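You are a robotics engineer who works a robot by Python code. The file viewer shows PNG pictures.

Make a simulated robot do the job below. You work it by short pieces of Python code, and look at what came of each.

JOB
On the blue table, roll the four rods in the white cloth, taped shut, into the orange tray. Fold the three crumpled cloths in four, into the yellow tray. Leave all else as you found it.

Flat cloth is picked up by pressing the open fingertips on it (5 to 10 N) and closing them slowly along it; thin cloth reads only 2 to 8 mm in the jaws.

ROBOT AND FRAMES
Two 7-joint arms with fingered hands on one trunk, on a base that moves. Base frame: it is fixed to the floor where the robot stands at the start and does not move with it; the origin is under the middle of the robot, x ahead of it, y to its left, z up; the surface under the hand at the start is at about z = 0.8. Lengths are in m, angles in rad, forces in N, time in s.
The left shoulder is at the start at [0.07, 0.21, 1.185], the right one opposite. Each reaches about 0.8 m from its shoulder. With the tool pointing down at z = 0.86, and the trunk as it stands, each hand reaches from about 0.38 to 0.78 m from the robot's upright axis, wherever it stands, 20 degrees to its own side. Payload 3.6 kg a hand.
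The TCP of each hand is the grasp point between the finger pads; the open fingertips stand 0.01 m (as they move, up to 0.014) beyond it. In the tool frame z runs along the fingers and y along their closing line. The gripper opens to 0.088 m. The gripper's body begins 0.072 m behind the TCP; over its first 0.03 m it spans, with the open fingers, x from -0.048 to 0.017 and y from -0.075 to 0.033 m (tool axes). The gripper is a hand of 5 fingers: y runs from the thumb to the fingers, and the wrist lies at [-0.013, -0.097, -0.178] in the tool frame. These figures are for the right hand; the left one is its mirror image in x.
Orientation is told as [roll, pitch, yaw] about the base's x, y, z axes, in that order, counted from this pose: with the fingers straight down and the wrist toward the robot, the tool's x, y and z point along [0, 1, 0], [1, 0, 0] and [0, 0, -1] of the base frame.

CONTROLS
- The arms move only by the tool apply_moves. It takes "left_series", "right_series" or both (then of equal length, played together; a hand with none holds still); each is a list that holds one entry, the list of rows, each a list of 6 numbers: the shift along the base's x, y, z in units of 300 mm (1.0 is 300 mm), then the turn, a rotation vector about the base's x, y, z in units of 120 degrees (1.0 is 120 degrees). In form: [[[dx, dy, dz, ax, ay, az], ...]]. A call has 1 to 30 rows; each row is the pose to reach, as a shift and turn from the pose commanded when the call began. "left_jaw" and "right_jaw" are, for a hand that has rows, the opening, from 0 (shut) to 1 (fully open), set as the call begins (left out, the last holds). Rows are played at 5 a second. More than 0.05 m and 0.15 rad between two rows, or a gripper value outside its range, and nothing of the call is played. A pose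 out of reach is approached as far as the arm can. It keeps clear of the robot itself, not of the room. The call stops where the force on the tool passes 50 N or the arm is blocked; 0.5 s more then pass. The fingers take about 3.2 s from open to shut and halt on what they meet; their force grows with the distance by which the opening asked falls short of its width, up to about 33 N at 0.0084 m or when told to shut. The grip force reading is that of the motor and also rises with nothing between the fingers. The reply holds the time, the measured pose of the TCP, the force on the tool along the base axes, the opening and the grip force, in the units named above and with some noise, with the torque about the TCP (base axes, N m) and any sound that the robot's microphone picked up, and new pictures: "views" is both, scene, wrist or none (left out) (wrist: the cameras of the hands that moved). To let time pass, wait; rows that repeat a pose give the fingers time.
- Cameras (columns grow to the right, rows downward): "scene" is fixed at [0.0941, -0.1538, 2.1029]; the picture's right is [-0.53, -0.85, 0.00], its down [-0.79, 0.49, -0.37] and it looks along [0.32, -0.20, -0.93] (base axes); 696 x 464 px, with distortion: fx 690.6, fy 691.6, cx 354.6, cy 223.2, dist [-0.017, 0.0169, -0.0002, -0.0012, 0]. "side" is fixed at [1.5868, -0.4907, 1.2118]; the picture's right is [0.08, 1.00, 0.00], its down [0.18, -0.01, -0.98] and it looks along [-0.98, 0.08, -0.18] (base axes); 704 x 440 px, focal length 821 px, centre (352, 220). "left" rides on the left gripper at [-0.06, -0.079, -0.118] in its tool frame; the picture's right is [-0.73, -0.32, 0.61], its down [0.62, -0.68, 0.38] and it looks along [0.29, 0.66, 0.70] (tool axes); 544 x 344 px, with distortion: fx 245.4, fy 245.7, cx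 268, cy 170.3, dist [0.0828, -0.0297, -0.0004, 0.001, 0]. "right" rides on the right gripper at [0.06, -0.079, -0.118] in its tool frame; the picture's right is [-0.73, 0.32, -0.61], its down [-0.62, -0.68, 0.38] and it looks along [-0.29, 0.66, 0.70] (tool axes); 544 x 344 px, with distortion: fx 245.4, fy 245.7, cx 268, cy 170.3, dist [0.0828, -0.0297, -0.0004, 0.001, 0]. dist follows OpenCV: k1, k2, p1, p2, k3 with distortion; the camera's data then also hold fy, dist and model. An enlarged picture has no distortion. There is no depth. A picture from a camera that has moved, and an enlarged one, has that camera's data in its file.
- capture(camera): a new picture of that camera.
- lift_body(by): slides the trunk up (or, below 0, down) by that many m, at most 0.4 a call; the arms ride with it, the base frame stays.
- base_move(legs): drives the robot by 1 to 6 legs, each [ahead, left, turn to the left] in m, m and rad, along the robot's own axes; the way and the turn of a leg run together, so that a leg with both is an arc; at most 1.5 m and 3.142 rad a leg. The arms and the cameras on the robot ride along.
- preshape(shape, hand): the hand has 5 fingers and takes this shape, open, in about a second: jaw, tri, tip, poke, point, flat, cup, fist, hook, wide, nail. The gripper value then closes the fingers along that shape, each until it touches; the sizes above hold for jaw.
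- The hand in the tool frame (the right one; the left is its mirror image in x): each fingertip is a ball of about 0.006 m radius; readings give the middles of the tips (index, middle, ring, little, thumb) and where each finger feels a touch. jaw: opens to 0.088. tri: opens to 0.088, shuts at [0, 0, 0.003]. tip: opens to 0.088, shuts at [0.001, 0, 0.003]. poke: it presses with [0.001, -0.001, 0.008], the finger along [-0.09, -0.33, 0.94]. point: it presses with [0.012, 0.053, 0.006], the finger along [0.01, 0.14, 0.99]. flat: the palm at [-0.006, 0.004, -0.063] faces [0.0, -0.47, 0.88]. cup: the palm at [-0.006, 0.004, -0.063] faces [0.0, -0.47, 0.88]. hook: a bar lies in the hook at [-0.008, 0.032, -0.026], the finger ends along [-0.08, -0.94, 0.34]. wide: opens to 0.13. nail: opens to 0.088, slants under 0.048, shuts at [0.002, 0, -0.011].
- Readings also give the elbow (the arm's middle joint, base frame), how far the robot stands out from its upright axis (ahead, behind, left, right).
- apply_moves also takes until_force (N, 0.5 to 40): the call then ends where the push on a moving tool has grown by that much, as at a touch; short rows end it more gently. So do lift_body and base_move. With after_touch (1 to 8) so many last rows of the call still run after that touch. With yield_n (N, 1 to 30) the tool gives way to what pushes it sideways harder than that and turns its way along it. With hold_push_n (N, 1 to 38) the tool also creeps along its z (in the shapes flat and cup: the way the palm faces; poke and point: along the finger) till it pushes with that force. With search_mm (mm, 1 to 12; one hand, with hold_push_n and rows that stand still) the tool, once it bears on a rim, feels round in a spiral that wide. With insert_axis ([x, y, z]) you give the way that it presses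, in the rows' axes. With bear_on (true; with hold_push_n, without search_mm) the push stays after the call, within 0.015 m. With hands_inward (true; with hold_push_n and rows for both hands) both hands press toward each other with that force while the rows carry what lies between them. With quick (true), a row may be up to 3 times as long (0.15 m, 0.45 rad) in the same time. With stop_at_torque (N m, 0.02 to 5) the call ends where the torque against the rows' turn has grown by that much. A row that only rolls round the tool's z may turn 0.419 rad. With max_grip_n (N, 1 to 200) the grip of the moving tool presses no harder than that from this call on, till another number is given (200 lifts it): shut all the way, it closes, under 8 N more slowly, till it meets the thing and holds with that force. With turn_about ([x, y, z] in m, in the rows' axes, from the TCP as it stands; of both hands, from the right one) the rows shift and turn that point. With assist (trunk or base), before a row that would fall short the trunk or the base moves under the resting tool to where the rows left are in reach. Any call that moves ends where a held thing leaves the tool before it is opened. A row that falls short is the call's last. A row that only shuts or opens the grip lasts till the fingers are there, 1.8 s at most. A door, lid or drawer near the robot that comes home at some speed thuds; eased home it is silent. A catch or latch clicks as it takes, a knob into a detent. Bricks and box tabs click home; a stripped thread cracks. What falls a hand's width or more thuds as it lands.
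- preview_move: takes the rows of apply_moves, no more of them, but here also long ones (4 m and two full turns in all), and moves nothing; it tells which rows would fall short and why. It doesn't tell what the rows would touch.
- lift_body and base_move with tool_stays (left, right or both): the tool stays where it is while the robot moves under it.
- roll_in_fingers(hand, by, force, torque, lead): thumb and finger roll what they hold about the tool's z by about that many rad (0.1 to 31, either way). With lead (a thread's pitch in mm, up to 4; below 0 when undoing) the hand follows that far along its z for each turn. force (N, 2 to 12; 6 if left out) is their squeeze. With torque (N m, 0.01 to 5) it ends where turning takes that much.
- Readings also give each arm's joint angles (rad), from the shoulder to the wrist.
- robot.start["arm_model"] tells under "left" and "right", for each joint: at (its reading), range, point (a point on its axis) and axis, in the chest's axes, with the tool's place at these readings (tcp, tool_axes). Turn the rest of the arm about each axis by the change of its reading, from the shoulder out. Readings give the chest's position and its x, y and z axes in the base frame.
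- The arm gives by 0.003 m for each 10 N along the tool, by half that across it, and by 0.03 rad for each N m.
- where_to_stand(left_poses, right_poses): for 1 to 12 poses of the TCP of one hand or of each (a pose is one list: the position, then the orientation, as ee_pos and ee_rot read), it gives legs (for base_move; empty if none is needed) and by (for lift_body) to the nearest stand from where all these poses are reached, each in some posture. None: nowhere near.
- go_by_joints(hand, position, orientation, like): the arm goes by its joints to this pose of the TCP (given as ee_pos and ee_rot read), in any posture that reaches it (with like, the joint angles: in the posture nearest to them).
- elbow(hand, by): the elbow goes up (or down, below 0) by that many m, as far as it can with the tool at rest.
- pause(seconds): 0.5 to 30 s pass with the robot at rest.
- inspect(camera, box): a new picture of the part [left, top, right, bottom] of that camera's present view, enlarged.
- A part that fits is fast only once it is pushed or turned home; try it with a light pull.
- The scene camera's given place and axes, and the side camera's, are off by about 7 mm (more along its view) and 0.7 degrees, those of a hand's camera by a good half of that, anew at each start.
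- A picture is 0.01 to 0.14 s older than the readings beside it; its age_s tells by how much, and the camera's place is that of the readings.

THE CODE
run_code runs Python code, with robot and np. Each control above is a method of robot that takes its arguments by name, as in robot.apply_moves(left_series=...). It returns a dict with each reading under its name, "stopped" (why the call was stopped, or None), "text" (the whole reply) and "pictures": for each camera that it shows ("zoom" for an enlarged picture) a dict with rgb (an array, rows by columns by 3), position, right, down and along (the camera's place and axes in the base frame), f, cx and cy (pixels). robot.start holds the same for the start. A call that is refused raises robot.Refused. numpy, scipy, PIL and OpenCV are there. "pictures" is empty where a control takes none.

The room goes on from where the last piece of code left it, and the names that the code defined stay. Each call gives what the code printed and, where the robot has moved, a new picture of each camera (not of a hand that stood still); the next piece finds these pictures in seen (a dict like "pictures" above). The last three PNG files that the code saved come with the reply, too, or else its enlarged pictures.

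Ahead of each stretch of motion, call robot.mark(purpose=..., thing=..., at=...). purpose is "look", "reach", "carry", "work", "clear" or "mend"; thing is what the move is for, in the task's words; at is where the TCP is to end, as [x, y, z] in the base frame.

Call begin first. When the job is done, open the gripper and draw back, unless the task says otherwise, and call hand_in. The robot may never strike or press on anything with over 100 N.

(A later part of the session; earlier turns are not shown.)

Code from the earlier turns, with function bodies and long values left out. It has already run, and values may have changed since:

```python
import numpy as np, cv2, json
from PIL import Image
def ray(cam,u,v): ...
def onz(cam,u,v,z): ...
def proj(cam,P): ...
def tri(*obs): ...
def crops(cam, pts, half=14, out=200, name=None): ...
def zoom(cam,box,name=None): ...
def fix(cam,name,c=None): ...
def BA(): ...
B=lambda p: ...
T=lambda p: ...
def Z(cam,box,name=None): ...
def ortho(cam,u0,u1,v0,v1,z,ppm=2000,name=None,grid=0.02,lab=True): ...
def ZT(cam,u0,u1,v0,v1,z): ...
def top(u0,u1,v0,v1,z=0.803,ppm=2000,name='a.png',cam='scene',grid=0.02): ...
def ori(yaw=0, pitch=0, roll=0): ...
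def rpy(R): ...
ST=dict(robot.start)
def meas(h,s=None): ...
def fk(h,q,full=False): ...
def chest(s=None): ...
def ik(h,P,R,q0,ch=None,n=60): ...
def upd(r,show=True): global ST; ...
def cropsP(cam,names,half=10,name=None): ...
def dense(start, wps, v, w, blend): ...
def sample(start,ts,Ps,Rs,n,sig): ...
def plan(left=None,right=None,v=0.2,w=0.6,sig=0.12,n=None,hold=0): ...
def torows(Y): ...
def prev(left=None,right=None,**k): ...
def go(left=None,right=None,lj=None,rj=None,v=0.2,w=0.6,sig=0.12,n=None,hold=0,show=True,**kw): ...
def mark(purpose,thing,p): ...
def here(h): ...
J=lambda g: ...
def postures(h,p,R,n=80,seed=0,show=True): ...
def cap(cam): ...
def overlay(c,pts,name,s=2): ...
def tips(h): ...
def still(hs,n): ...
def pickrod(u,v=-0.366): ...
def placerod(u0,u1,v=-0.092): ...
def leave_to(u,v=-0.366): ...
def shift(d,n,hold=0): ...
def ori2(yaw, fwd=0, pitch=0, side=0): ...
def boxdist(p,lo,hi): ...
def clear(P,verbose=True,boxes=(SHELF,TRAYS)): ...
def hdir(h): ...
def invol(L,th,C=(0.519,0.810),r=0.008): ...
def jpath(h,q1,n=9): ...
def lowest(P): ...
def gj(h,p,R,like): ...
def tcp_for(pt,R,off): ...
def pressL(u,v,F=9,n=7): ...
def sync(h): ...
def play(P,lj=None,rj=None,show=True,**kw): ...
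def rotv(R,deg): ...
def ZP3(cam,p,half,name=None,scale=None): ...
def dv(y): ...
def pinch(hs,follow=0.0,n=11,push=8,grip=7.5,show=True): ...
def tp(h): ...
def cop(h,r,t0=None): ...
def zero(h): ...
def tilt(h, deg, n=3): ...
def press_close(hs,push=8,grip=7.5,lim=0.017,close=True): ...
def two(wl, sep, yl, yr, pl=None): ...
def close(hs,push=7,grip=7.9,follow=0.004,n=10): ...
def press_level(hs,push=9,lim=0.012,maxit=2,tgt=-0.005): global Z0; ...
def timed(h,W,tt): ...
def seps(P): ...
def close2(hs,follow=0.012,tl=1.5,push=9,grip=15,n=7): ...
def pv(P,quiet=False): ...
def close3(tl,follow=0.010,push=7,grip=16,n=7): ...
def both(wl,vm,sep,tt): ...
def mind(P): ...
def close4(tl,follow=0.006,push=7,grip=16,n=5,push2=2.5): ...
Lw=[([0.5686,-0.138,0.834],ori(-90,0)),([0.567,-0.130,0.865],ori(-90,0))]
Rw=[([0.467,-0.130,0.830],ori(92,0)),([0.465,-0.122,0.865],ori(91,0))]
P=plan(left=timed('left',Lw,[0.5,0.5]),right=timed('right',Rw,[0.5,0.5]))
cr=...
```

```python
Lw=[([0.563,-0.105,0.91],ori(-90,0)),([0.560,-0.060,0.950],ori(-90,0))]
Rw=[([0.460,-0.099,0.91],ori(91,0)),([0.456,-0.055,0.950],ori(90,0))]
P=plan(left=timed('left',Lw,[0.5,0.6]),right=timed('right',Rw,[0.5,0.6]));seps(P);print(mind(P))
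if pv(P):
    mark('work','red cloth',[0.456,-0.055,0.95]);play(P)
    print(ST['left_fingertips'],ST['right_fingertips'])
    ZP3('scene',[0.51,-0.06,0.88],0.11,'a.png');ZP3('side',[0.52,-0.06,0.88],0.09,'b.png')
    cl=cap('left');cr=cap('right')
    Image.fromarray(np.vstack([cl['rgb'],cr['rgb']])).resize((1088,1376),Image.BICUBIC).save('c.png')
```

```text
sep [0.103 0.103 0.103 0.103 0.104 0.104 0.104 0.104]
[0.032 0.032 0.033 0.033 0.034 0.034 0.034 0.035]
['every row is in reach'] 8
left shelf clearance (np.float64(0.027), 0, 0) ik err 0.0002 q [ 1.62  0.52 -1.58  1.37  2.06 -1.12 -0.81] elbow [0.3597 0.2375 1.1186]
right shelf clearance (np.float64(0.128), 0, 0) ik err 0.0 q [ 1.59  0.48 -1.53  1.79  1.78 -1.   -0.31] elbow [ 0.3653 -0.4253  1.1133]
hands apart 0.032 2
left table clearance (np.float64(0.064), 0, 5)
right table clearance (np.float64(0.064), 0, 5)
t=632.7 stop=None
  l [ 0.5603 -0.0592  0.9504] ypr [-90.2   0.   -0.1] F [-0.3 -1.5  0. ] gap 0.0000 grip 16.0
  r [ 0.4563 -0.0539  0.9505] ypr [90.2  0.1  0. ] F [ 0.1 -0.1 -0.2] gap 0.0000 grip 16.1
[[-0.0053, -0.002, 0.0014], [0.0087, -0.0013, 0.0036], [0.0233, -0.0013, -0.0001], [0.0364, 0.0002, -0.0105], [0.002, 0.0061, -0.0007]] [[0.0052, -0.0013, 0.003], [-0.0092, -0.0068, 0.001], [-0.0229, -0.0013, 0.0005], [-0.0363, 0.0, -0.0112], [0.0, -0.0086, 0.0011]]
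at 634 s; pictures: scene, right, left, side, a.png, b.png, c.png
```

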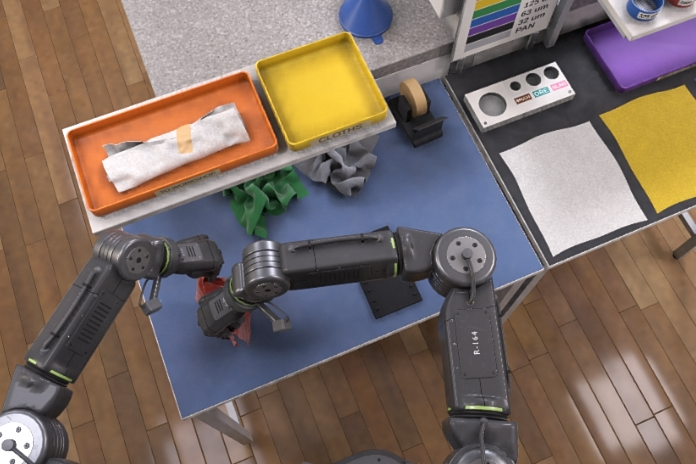

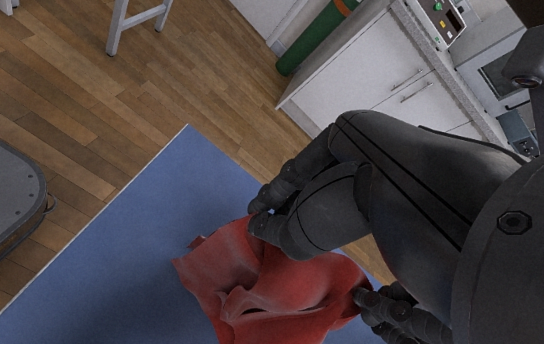

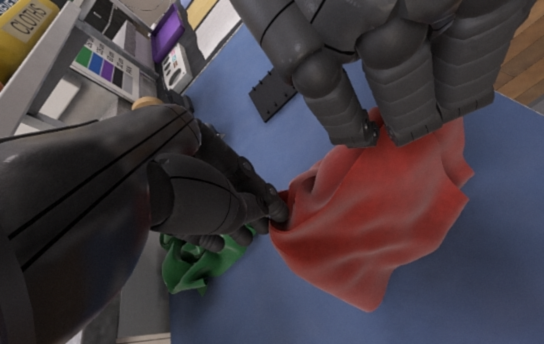

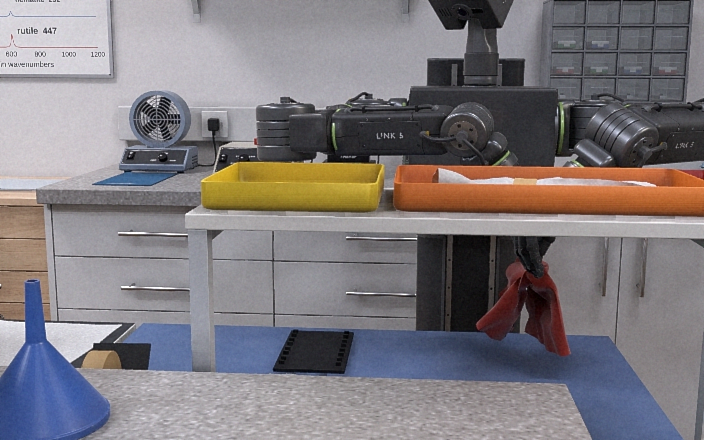

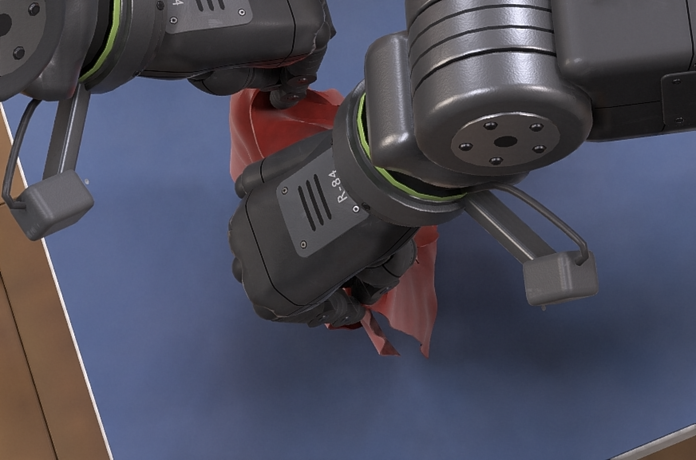

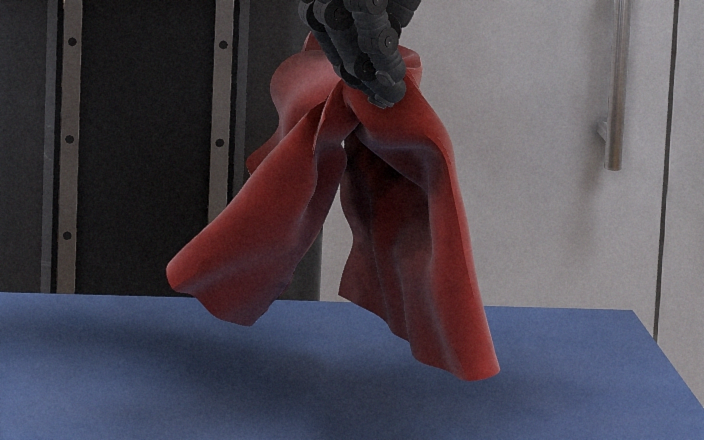

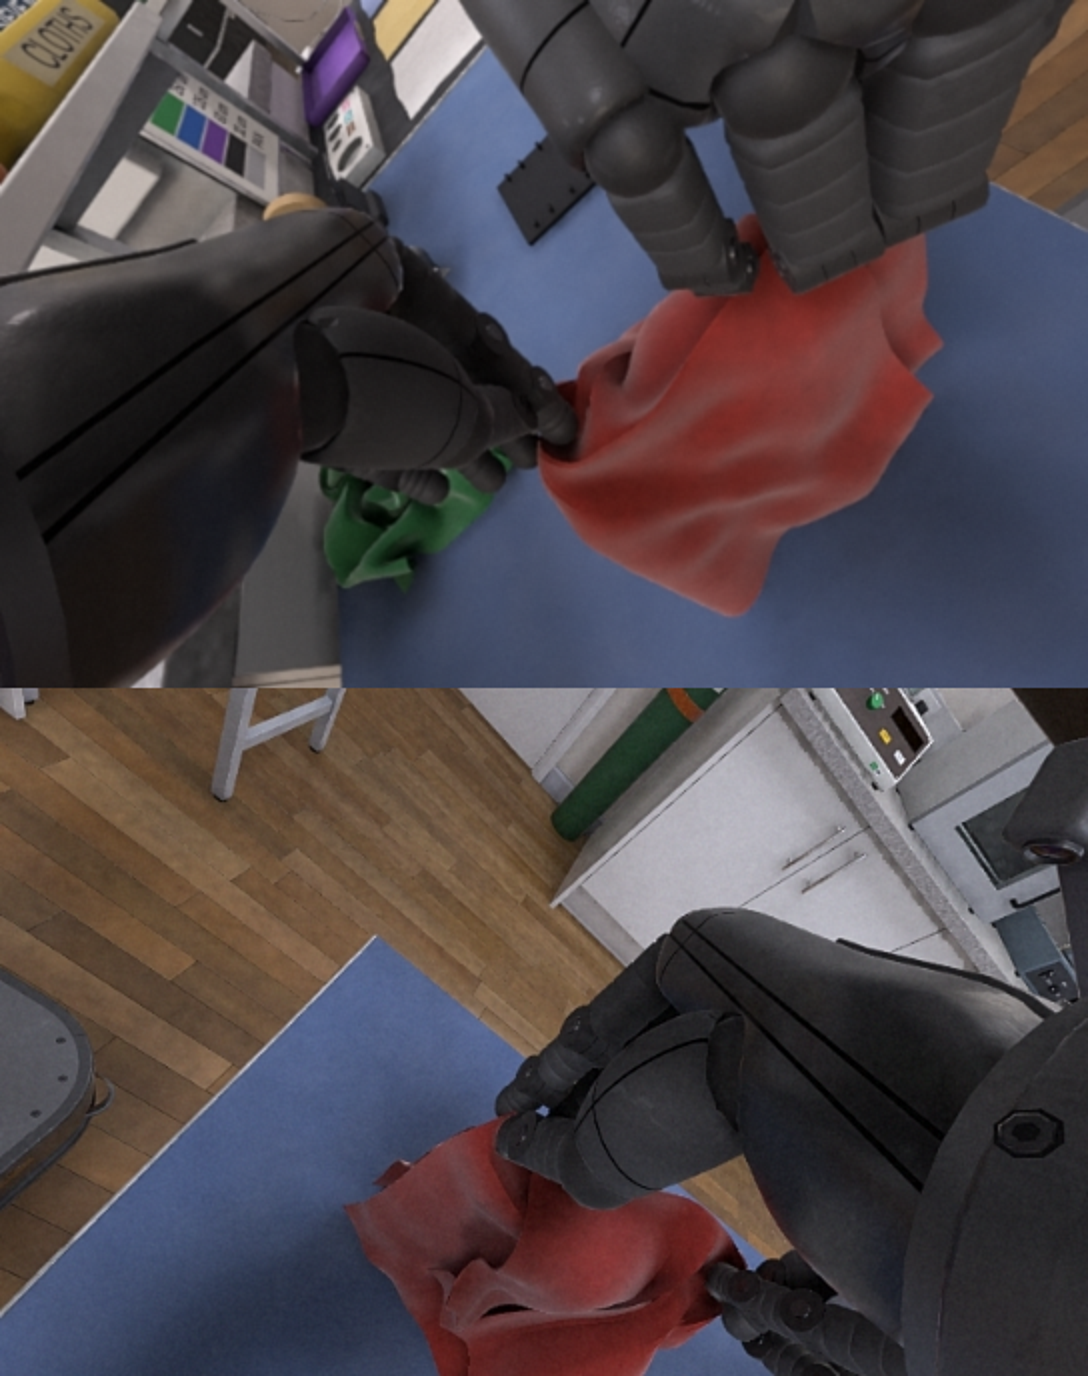

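```python
wl=[(-0.17,0.948,0),(-0.195,0.935,0),(-0.185,0.916,0),(-0.13,0.903,4),(-0.065,0.872,9),(-0.015,0.842,13),(0.003,0.830,15)]
tt=[0.8,0.3,0.3,0.6,0.7,0.6,0.3]
Lw=[([0.560,v-0.004,z],ori(-90,-p)) for v,z,p in wl];Rw=[([0.456,v+0.001,z],ori(90,p)) for v,z,p in wl]
P=plan(left=timed('left',Lw,tt),right=timed('right',Rw,tt));seps(P);print(mind(P))
if pv(P):
    mark('work','red cloth',[0.456,0.004,0.83]);play(P)
    print(ST['left_fingertips'],ST['right_fingertips'])
    top(0.40,0.62,-0.2,0.08,name='a.png',ppm=3500);ZP3('side',[0.52,-0.06,0.83],0.07,'b.png')
    cl=cap('left');cr=cap('right')
    Image.fromarray(np.vstack([cl['rgb'],cr['rgb']])).resize((1088,1376),Image.BICUBIC).save('c.png')
```

```text
sep [0.104 0.104 0.104 0.104 0.104 0.104 0.104 0.104 0.104 0.104 0.104 0.104 0.104 0.104 0.104 0.104 0.104 0.104 0.104 0.104]
[0.034 0.034 0.034 0.034 0.035 0.035 0.035 0.035 0.035 0.035 0.035 0.035 0.035 0.035 0.035 0.035 0.035 0.035 0.035 0.035]
['every row is in reach'] 20
left shelf clearance (np.float64(0.034), 12, 0) ik err 0.0002 q [ 1.25  0.69 -1.46  1.31  2.23 -0.99 -1.29] elbow [0.323  0.2828 1.0281]
right shelf clearance (np.float64(0.138), 14, 0) ik err 0.0002 q [ 1.49  0.13 -1.72  1.5   1.58 -1.03 -0.22] elbow [ 0.3861 -0.32    1.0765]
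hands apart 0.033 0
left table clearance (np.float64(0.035), 19, 5)
right table clearance (np.float64(0.014), 19, 5)
t=639.1 stop=None
  l [ 0.5606 -0.001   0.8303] ypr [-89.8 -14.6   0. ] F [-0.2 -0.9 -1. ] gap 0.0000 grip 15.9
  r [0.4559 0.004  0.8303] ypr [90.1 15.1  0.2] F [ 0.1 -1.3  0.1] gap 0.0000 grip 16.2
[[-0.0053, -0.002, 0.0014], [0.0087, -0.0013, 0.0036], [0.0233, -0.0013, -0.0001], [0.0364, 0.0002, -0.0105], [0.002, 0.0061, -0.0007]] [[0.0049, 0.0, 0.0021], [-0.0092, -0.0068, 0.001], [-0.0229, -0.0013, 0.0005], [-0.0363, 0.0, -0.0112], [0.0, -0.0086, 0.0011]]
at 639 s; pictures: scene, right, left, side, a.png, b.png, c.png
```

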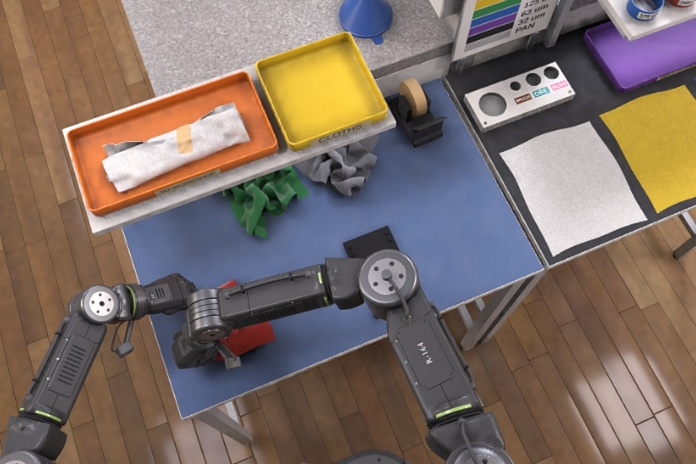

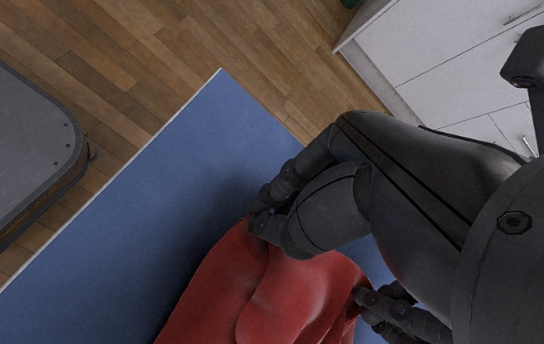

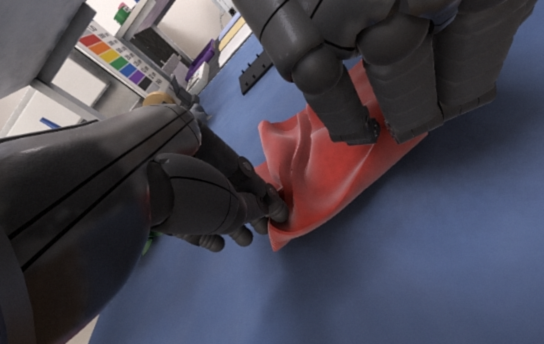

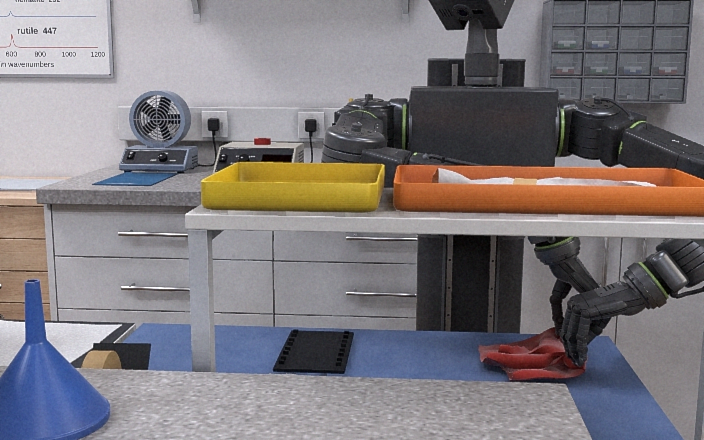

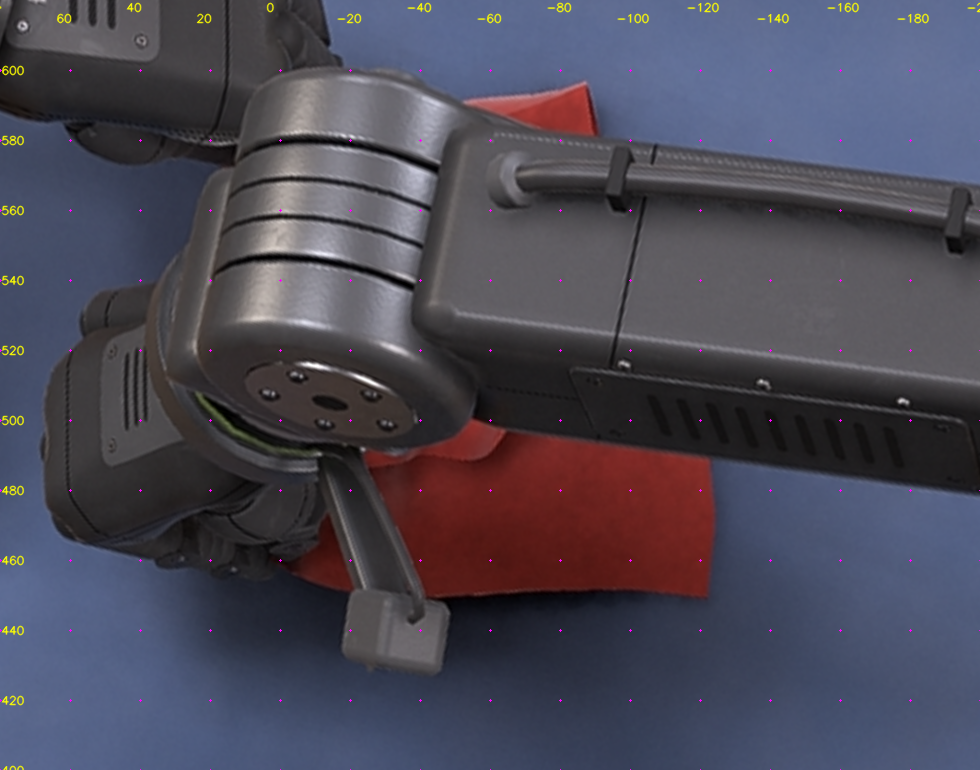

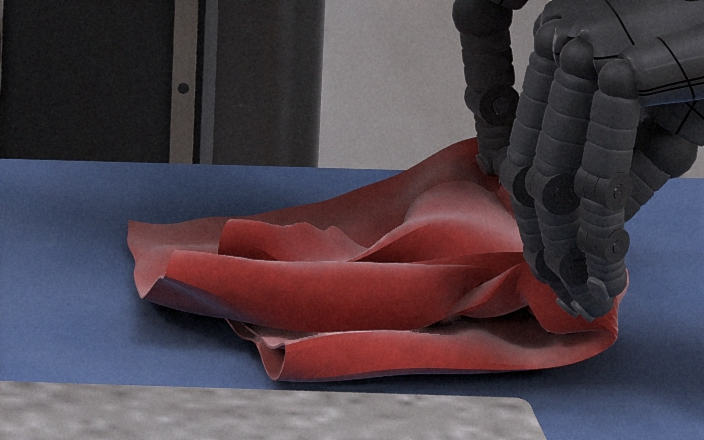

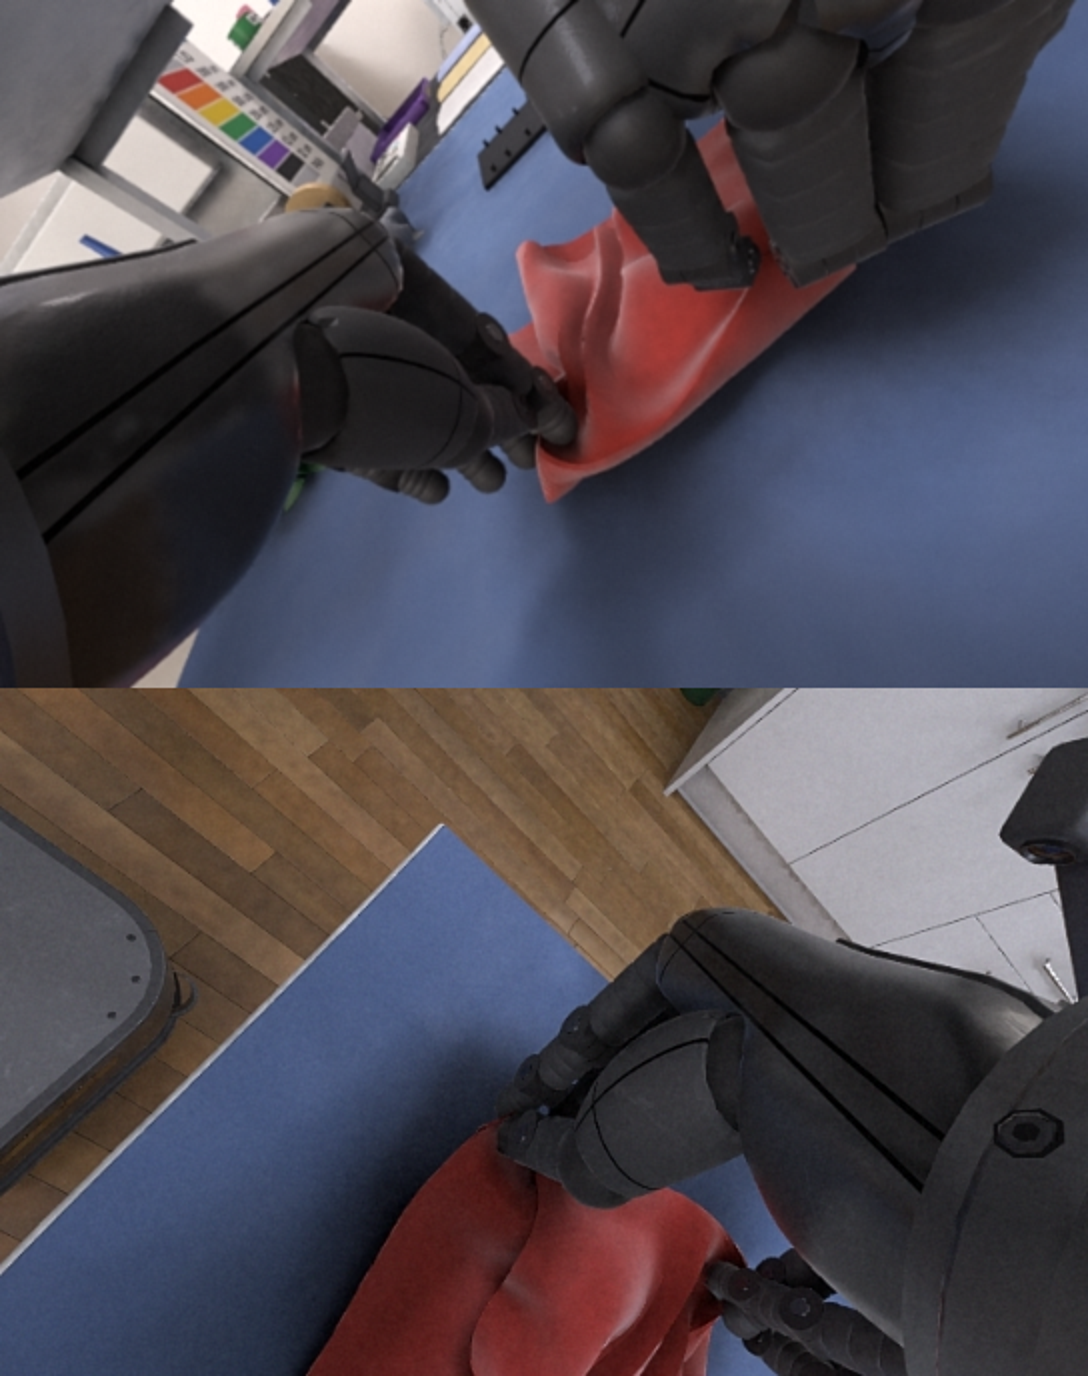

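```python
Lw=[([0.562,0.016,0.820],ori(-90,-12))];Rw=[([0.456,0.012,0.817],ori(90,8))]
P=plan(left=timed('left',Lw,[0.5]),right=timed('right',Rw,[0.5]));seps(P);print(mind(P))
if pv(P):
    mark('work','red cloth',[0.456,0.012,0.817]);play(P)
    mark('clear','red cloth',[0.456,-0.03,0.87])
    play(still(['left','right'],4),lj=J(0.025),rj=J(0.025))
    print(ST['left_fingertips'],ST['right_fingertips'])
    ZP3('side',[0.52,-0.06,0.83],0.07,'b.png')
    cl=cap('left');cr=cap('right')
    Image.fromarray(np.vstack([cl['rgb'],cr['rgb']])).resize((1088,1376),Image.BICUBIC).save('c.png')
```

```text
sep [0.104 0.105 0.105 0.106 0.106]
[0.035 0.035 0.036 0.036 0.036]
['every row is in reach'] 5
left shelf clearance (np.float64(0.074), 0, 0) ik err 0.0001 q [ 1.27  0.69 -1.49  1.29  2.2  -1.01 -1.29] elbow [0.3226 0.2856 1.0298]
right shelf clearance (np.float64(0.14), 0, 0) ik err 0.0002 q [ 1.42  0.18 -1.7   1.52  1.55 -0.92 -0.25] elbow [ 0.3828 -0.3343  1.0574]
hands apart 0.033 0
left table clearance (np.float64(0.023), 4, 5)
right table clearance (np.float64(0.006), 4, 5)
t=640.5 stop=None
  l [0.5619 0.0155 0.8204] ypr [-89.8 -11.9  -0.1] F [-0.3 -1.6 -0.2] gap 0.0000 grip 16.4
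  r [0.4557 0.0119 0.817 ] ypr [90.1  8.1  0. ] F [ 0.1 -0.6  0.3] gap 0.0000 grip 15.5
t=642.1 stop=None
  l [0.5619 0.0156 0.8202] ypr [-89.8 -11.9  -0.1] F [-0.  -1.2 -0.5] gap 0.0267 grip 0.1
  r [0.4557 0.012  0.817 ] ypr [90.1  8.2  0. ] F [ 0.1 -0.6  0.5] gap 0.0252 grip 0.1
[[-0.005, 0.0198, 0.0029], [0.0097, 0.0193, 0.0037], [0.023, 0.0187, -0.0005], [0.0357, 0.0212, -0.0093], [0.0006, -0.0194, 0.002]] [[0.0046, 0.0173, 0.0035], [-0.0097, 0.018, 0.0031], [-0.0238, 0.0175, -0.0003], [-0.0346, 0.0205, -0.0108], [0.0002, -0.0199, 0.0015]]
at 642 s; pictures: scene, right, left, side, b.png, c.png
```

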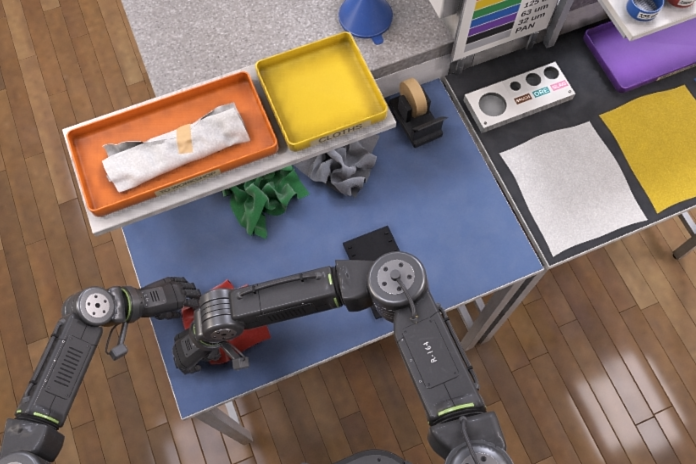

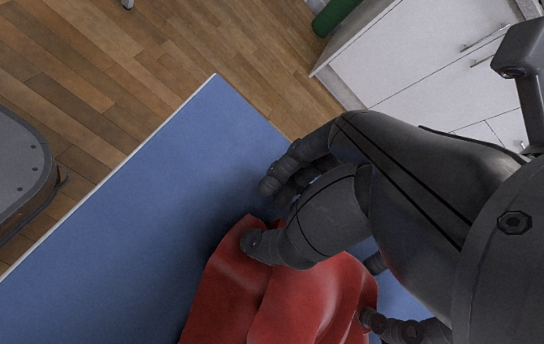

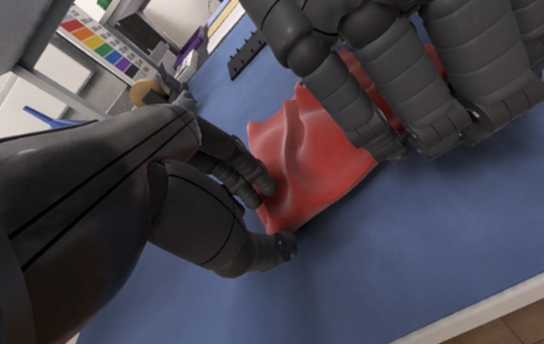

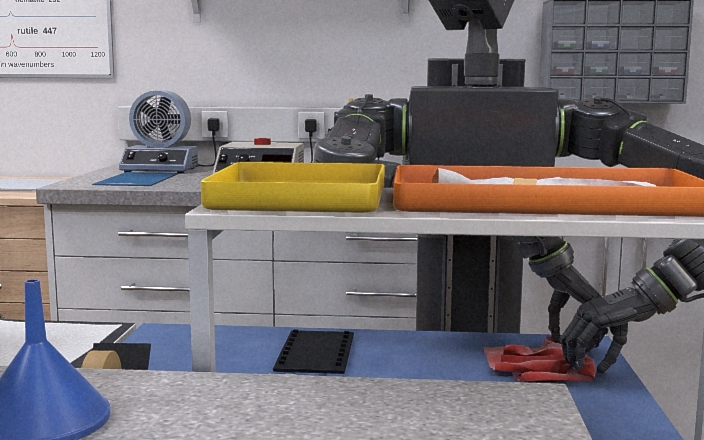

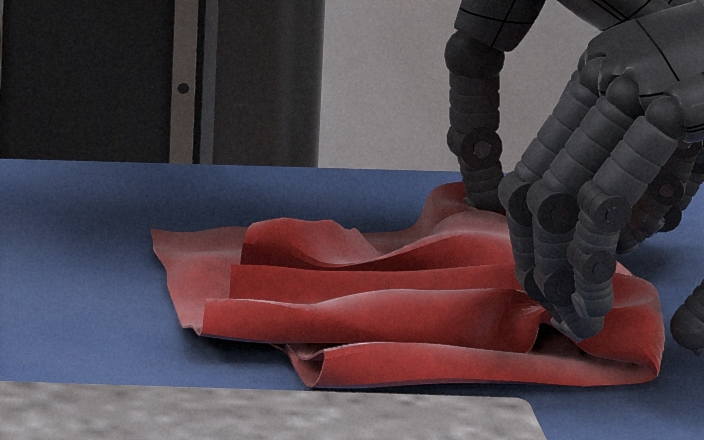

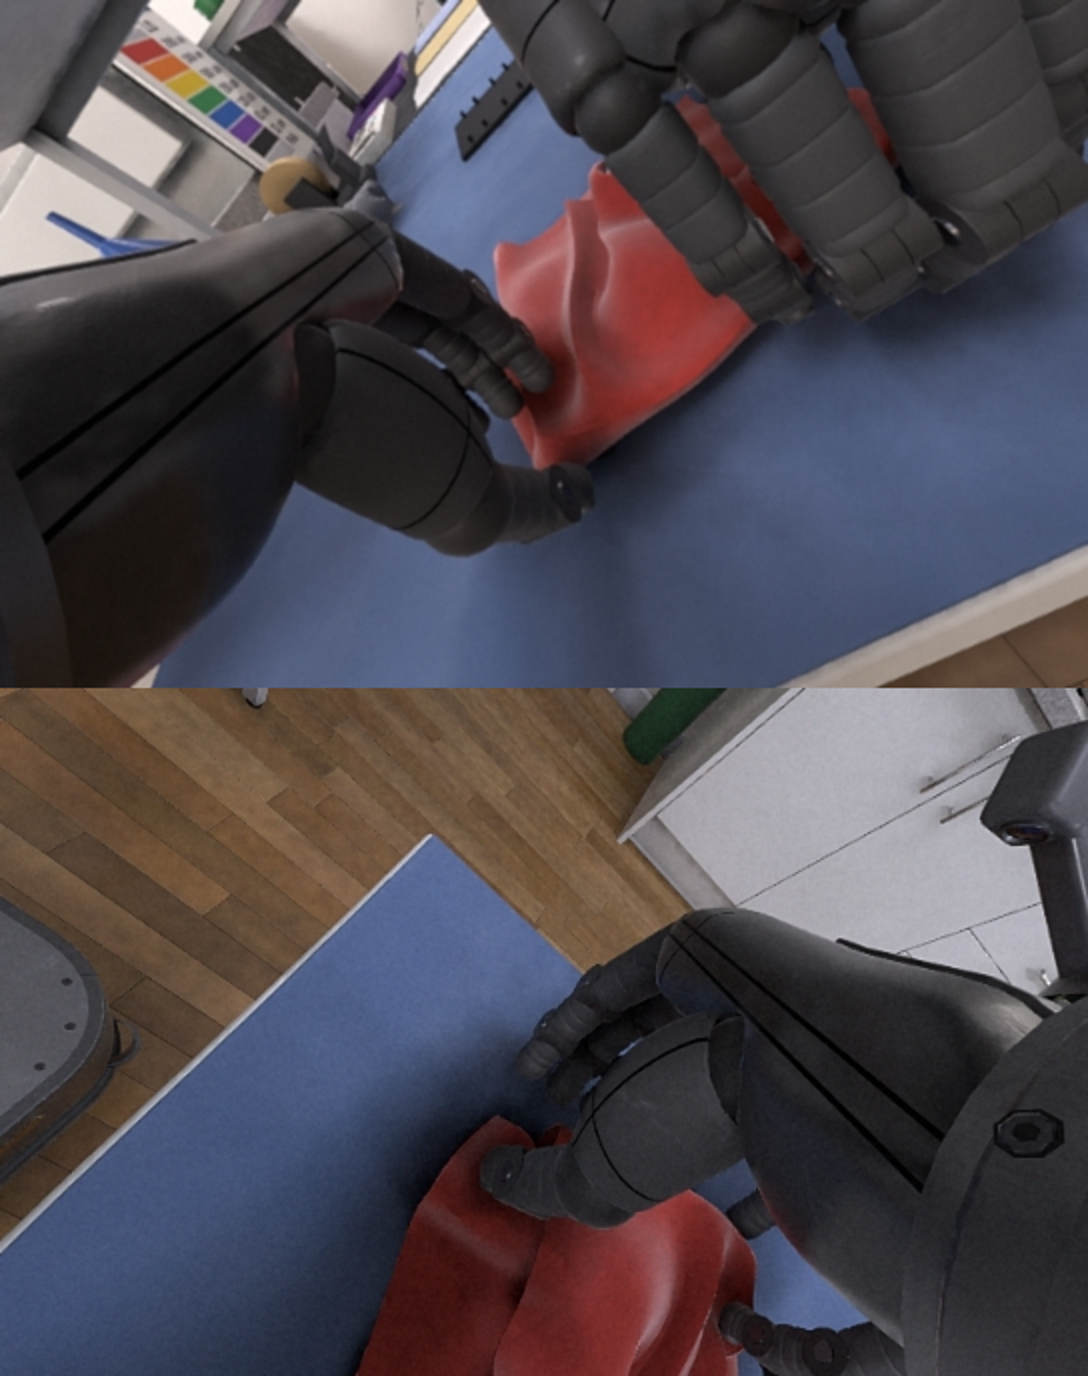

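```python
P=plan(left=[([0.562,0.018,0.85],ori(-90,-10)),([0.545,0.09,0.885],ori(-85,-5))],right=[([0.456,0.010,0.85],ori(90,6)),([0.46,-0.06,0.885],ori(85,2)),([0.47,-0.17,0.885],ori(75,0))],v=0.2)
print(mind(P))
if pv(P):
    mark('clear','red cloth',[0.47,-0.17,0.885]);play(P)
    top(0.42,0.62,-0.16,0.06,z=0.808,name='a.png',ppm=4500);ZP3('side',[0.52,-0.05,0.82],0.06,'b.png')
    cl=cap('left');cr=cap('right')
    Image.fromarray(np.vstack([cl['rgb'],cr['rgb']])).resize((1088,1376),Image.BICUBIC).save('c.png')
```

```text
[0.035 0.034 0.038 0.05  0.085 0.132 0.17  0.182]
['every row is in reach'] 8
left shelf clearance (np.float64(0.067), 2, 0) ik err 0.0001 q [ 1.43  0.91 -1.52  1.49  2.12 -1.09 -1.09] elbow [0.2883 0.3363 1.0752]
right shelf clearance (np.float64(0.139), 1, 0) ik err 0.0001 q [ 1.48  0.84 -1.59  1.96  1.62 -0.87 -0.24] elbow [ 0.306  -0.5166  1.0845]
hands apart 0.034 0
left table clearance (np.float64(0.026), 0, 5)
right table clearance (np.float64(0.015), 0, 5)
t=644.4 stop=None
  l [0.5451 0.0896 0.8854] ypr [-85.   -5.3   0. ] F [ 0.1 -0.8 -0.8] gap 0.0262 grip 0.0
  r [ 0.47   -0.1712  0.8851] ypr [74.9  0.  -0.2] F [-0.4  0.4  0.3] gap 0.0252 grip 0.0
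at 644 s; pictures: scene, right, left, side, a.png, b.png, c.png
```

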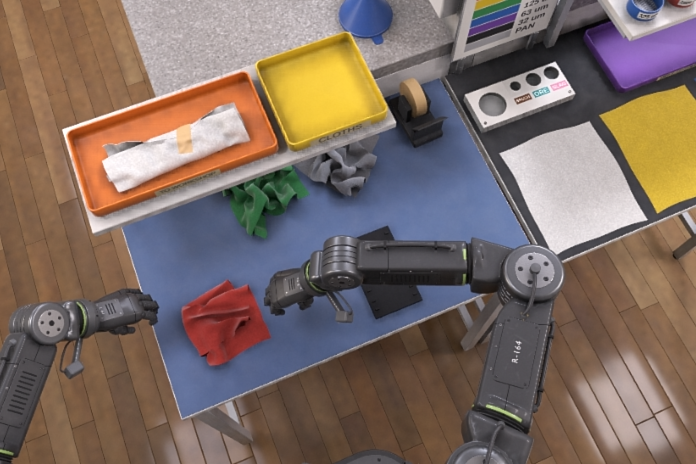

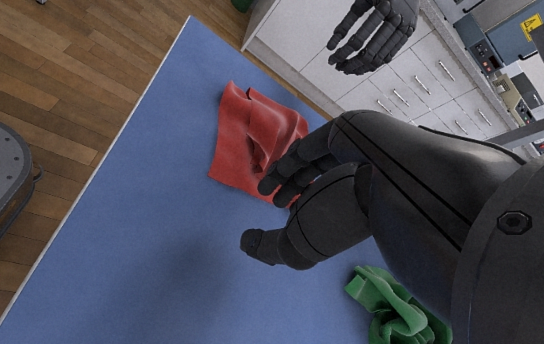

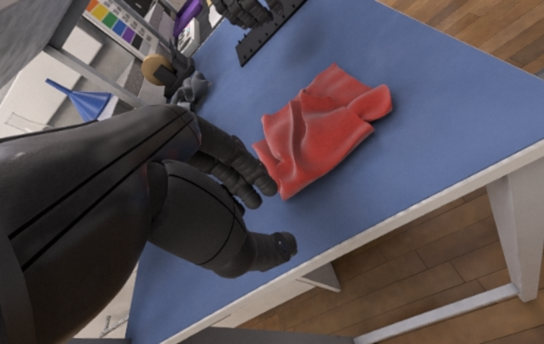

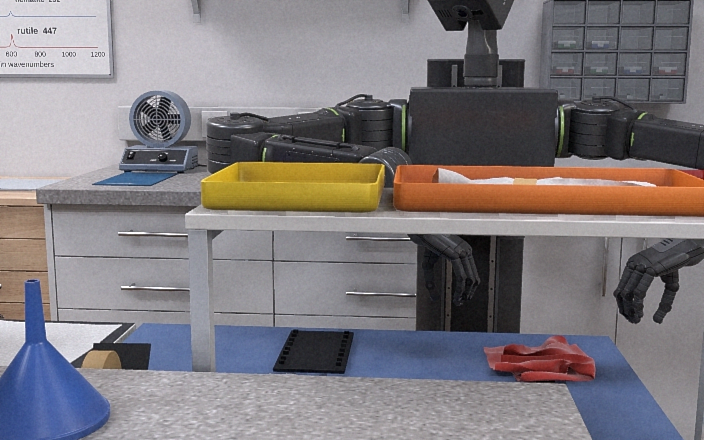

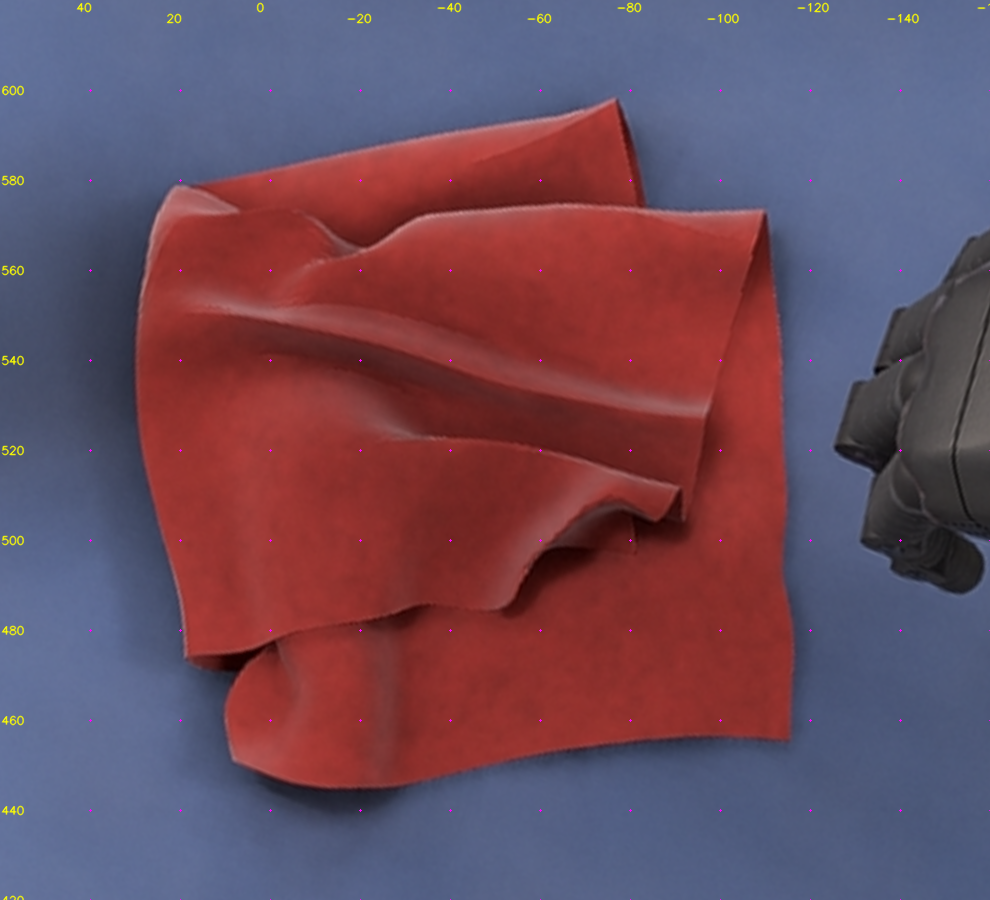

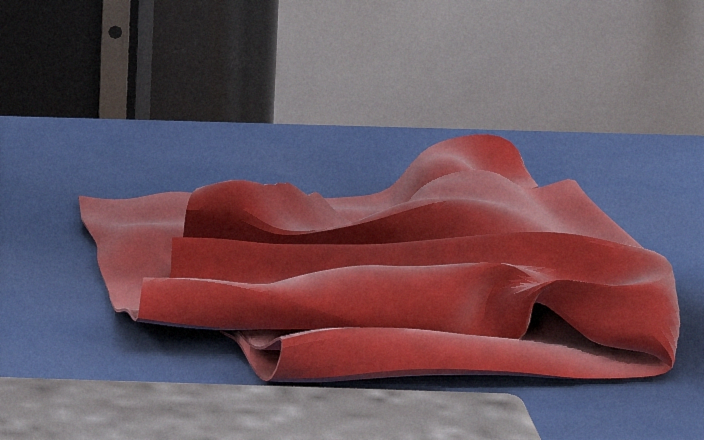

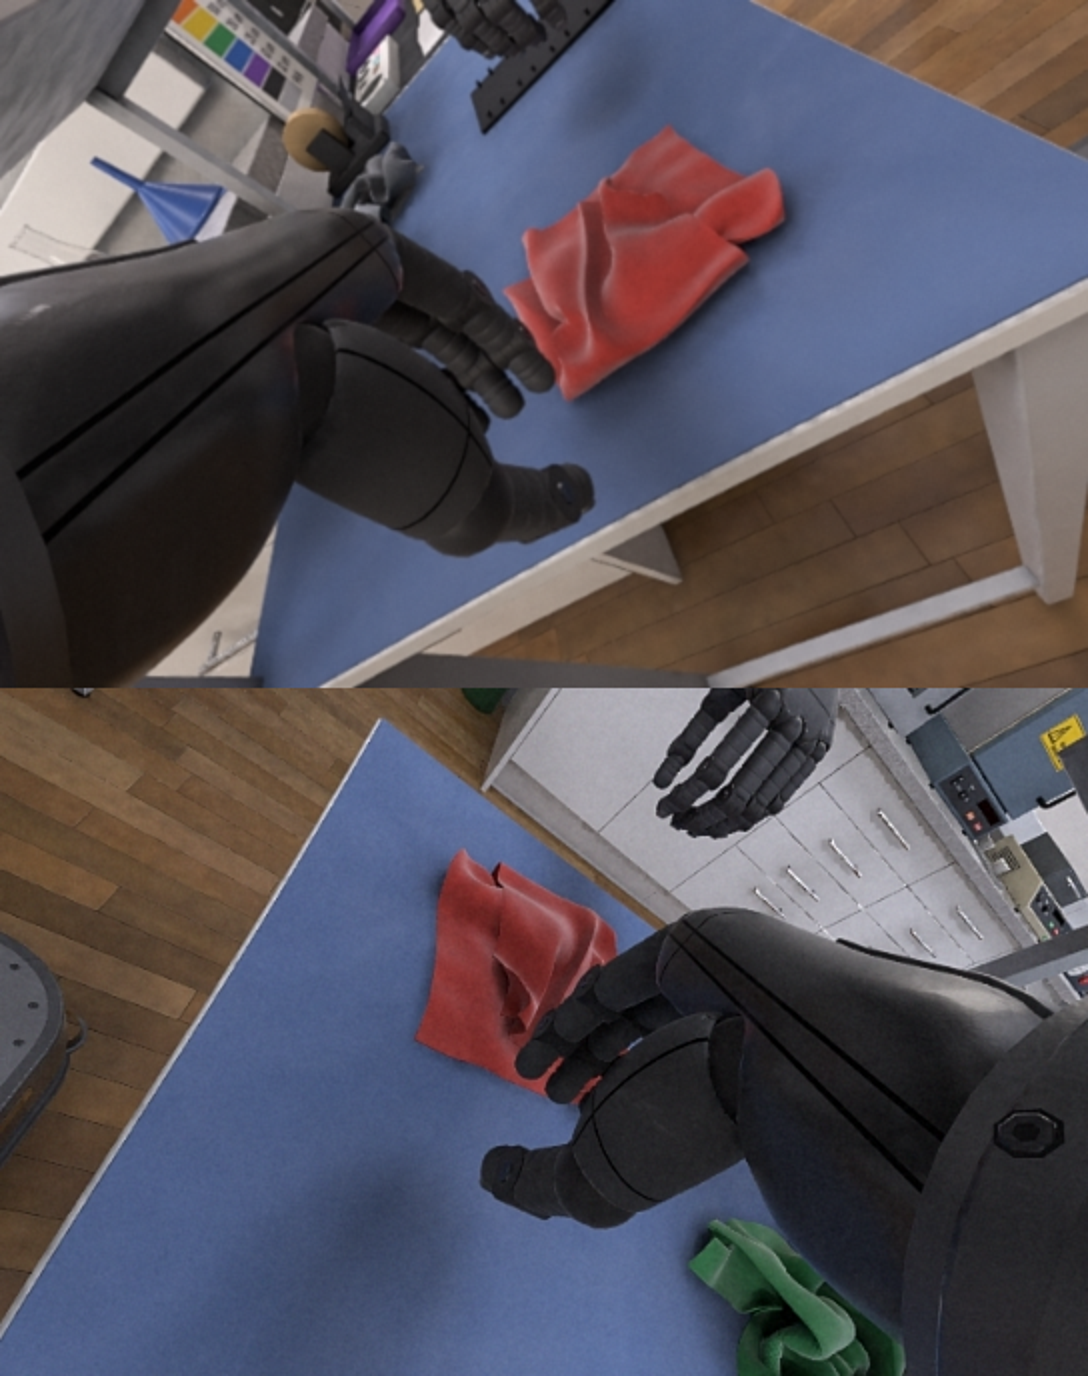

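```python
ZP3('right',[0.505,-0.07,0.815],0.035,'a.png');ZP3('scene',[0.505,-0.07,0.815],0.035,'b.png');ZP3('left',[0.515,-0.04,0.815],0.06,'c.png')
```

```text
at 644 s; pictures: a.png, b.png, c.png
```

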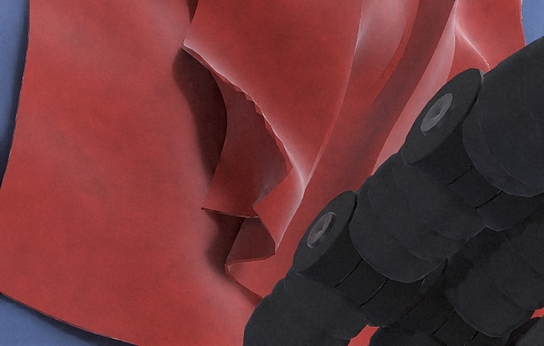

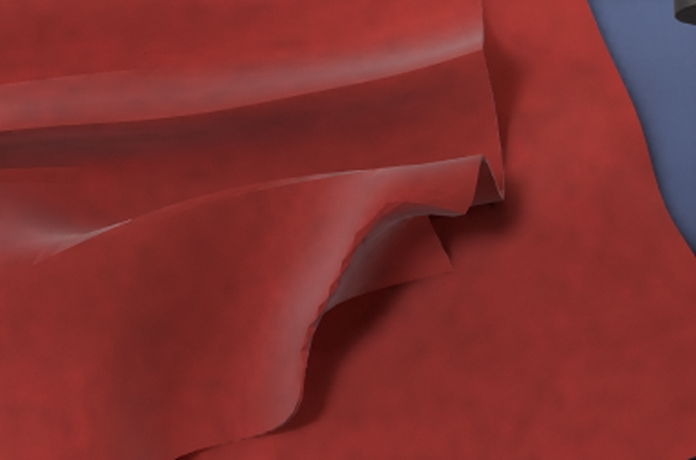

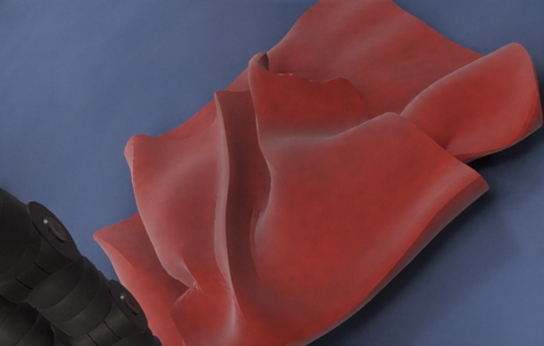

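```python
c1=ZP3('right',[0.505,-0.07,0.815],0.035);c2=ZP3('scene',[0.505,-0.07,0.815],0.035)
for nm,a,b in [('tip',(202,208),(452,270)),('edge start',(183,45),(287,422)),('side1',(272,252),(467,213)),('side2',(226,264),(503,198)),('ridge end',(300,185),(400,205))]:
    p,e=tri((c1,*a),(c2,*b));print(nm,T(p),e)
print(T(c1['position']),T(c2['position']))
```

```text
tip [ 0.4951 -0.0808  0.8084] [0.0014, 0.0014]
edge start [ 0.4805 -0.0511  0.8149] [0.0018, 0.0018]
side1 [ 0.5041 -0.0875  0.8159] [0.0026, 0.0026]
side2 [ 0.5021 -0.0915  0.8098] [0.0015, 0.0015]
ridge end [ 0.5038 -0.0783  0.8263] [0.0003, 0.0003]
[ 0.3899 -0.2334  1.0045] [ 0.1215 -0.139   2.1043]
at 644 s; pictures: 1310_zoom.png, 1312_zoom.png
```

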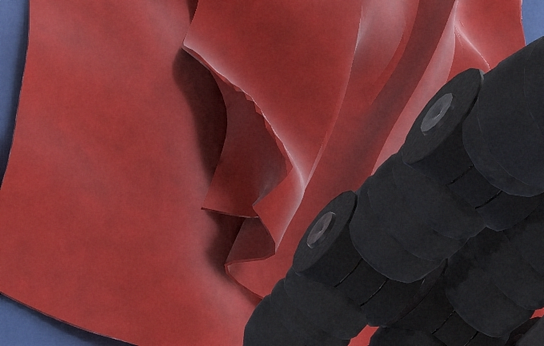

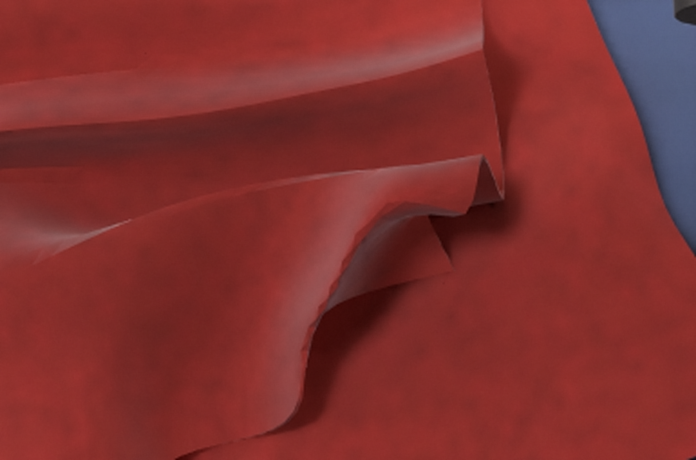

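```python
mark('work','red cloth',[0.466,-0.103,0.815])
upd(robot.preshape(shape='poke',hand='right'));print(ST['right_fingertips'])
R=ori(62,-10);off=[0.001,-0.001,0.008]
W=[(tcp_for([0.485,-0.095,0.85],R,off),R),(tcp_for([0.493,-0.083,0.826],R,off),R),(tcp_for([0.4985,-0.0775,0.8125],R,off),R,0.04)]
P=plan(right=W,v=0.15)
if pv(P):
    play(P);print(tp('right'));ZP3('right',[0.5,-0.078,0.812],0.035,'a.png');ZP3('left',[0.5,-0.078,0.812],0.035,'b.png');ZP3('side',[0.5,-0.078,0.815],0.035,'c.png')
```

```text
t=646.0 stop=None
  l [0.545  0.0895 0.8854] ypr [-85.   -4.8   0.1] F [-0.2 -1.2 -1.1] gap 0.0262 grip 0.0
  r [ 0.47   -0.1711  0.8851] ypr [74.9  0.  -0.2] F [-0.4  0.5  0.3] gap 0.0000 grip 0.0
[[0.0002, 0.002, 0.0032], [-0.0068, -0.0035, -0.0348], [-0.0207, -0.005, -0.043], [-0.0329, -0.0066, -0.0464], [0.0104, 0.001, -0.0308]]
['every row is in reach'] 8
right shelf clearance (np.float64(0.151), 0, 0) ik err 0.0002 q [ 1.33  0.6  -1.67  1.84  1.07 -0.6   0.33] elbow [ 0.3393 -0.46    1.0366]
right table clearance (np.float64(0.022), 7, 5)
t=648.0 stop=None
  l [0.545  0.0899 0.8854] ypr [-85.   -4.9   0.1] F [ 0.  -1.3 -1. ] gap 0.0262 grip 0.0
  r [ 0.499  -0.0781  0.8206] ypr [61.9 -9.8  0.1] F [-0.7  1.   0.2] gap 0.0000 grip 0.1
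[[ 0.4976 -0.077   0.8195]
 [ 0.5005 -0.09    0.8592]
 [ 0.5114 -0.1012  0.8663]
 [ 0.5186 -0.1065  0.8711]
 [ 0.4903 -0.0837  0.8534]]
at 648 s; pictures: scene, right, side, a.png, b.png, c.png
```

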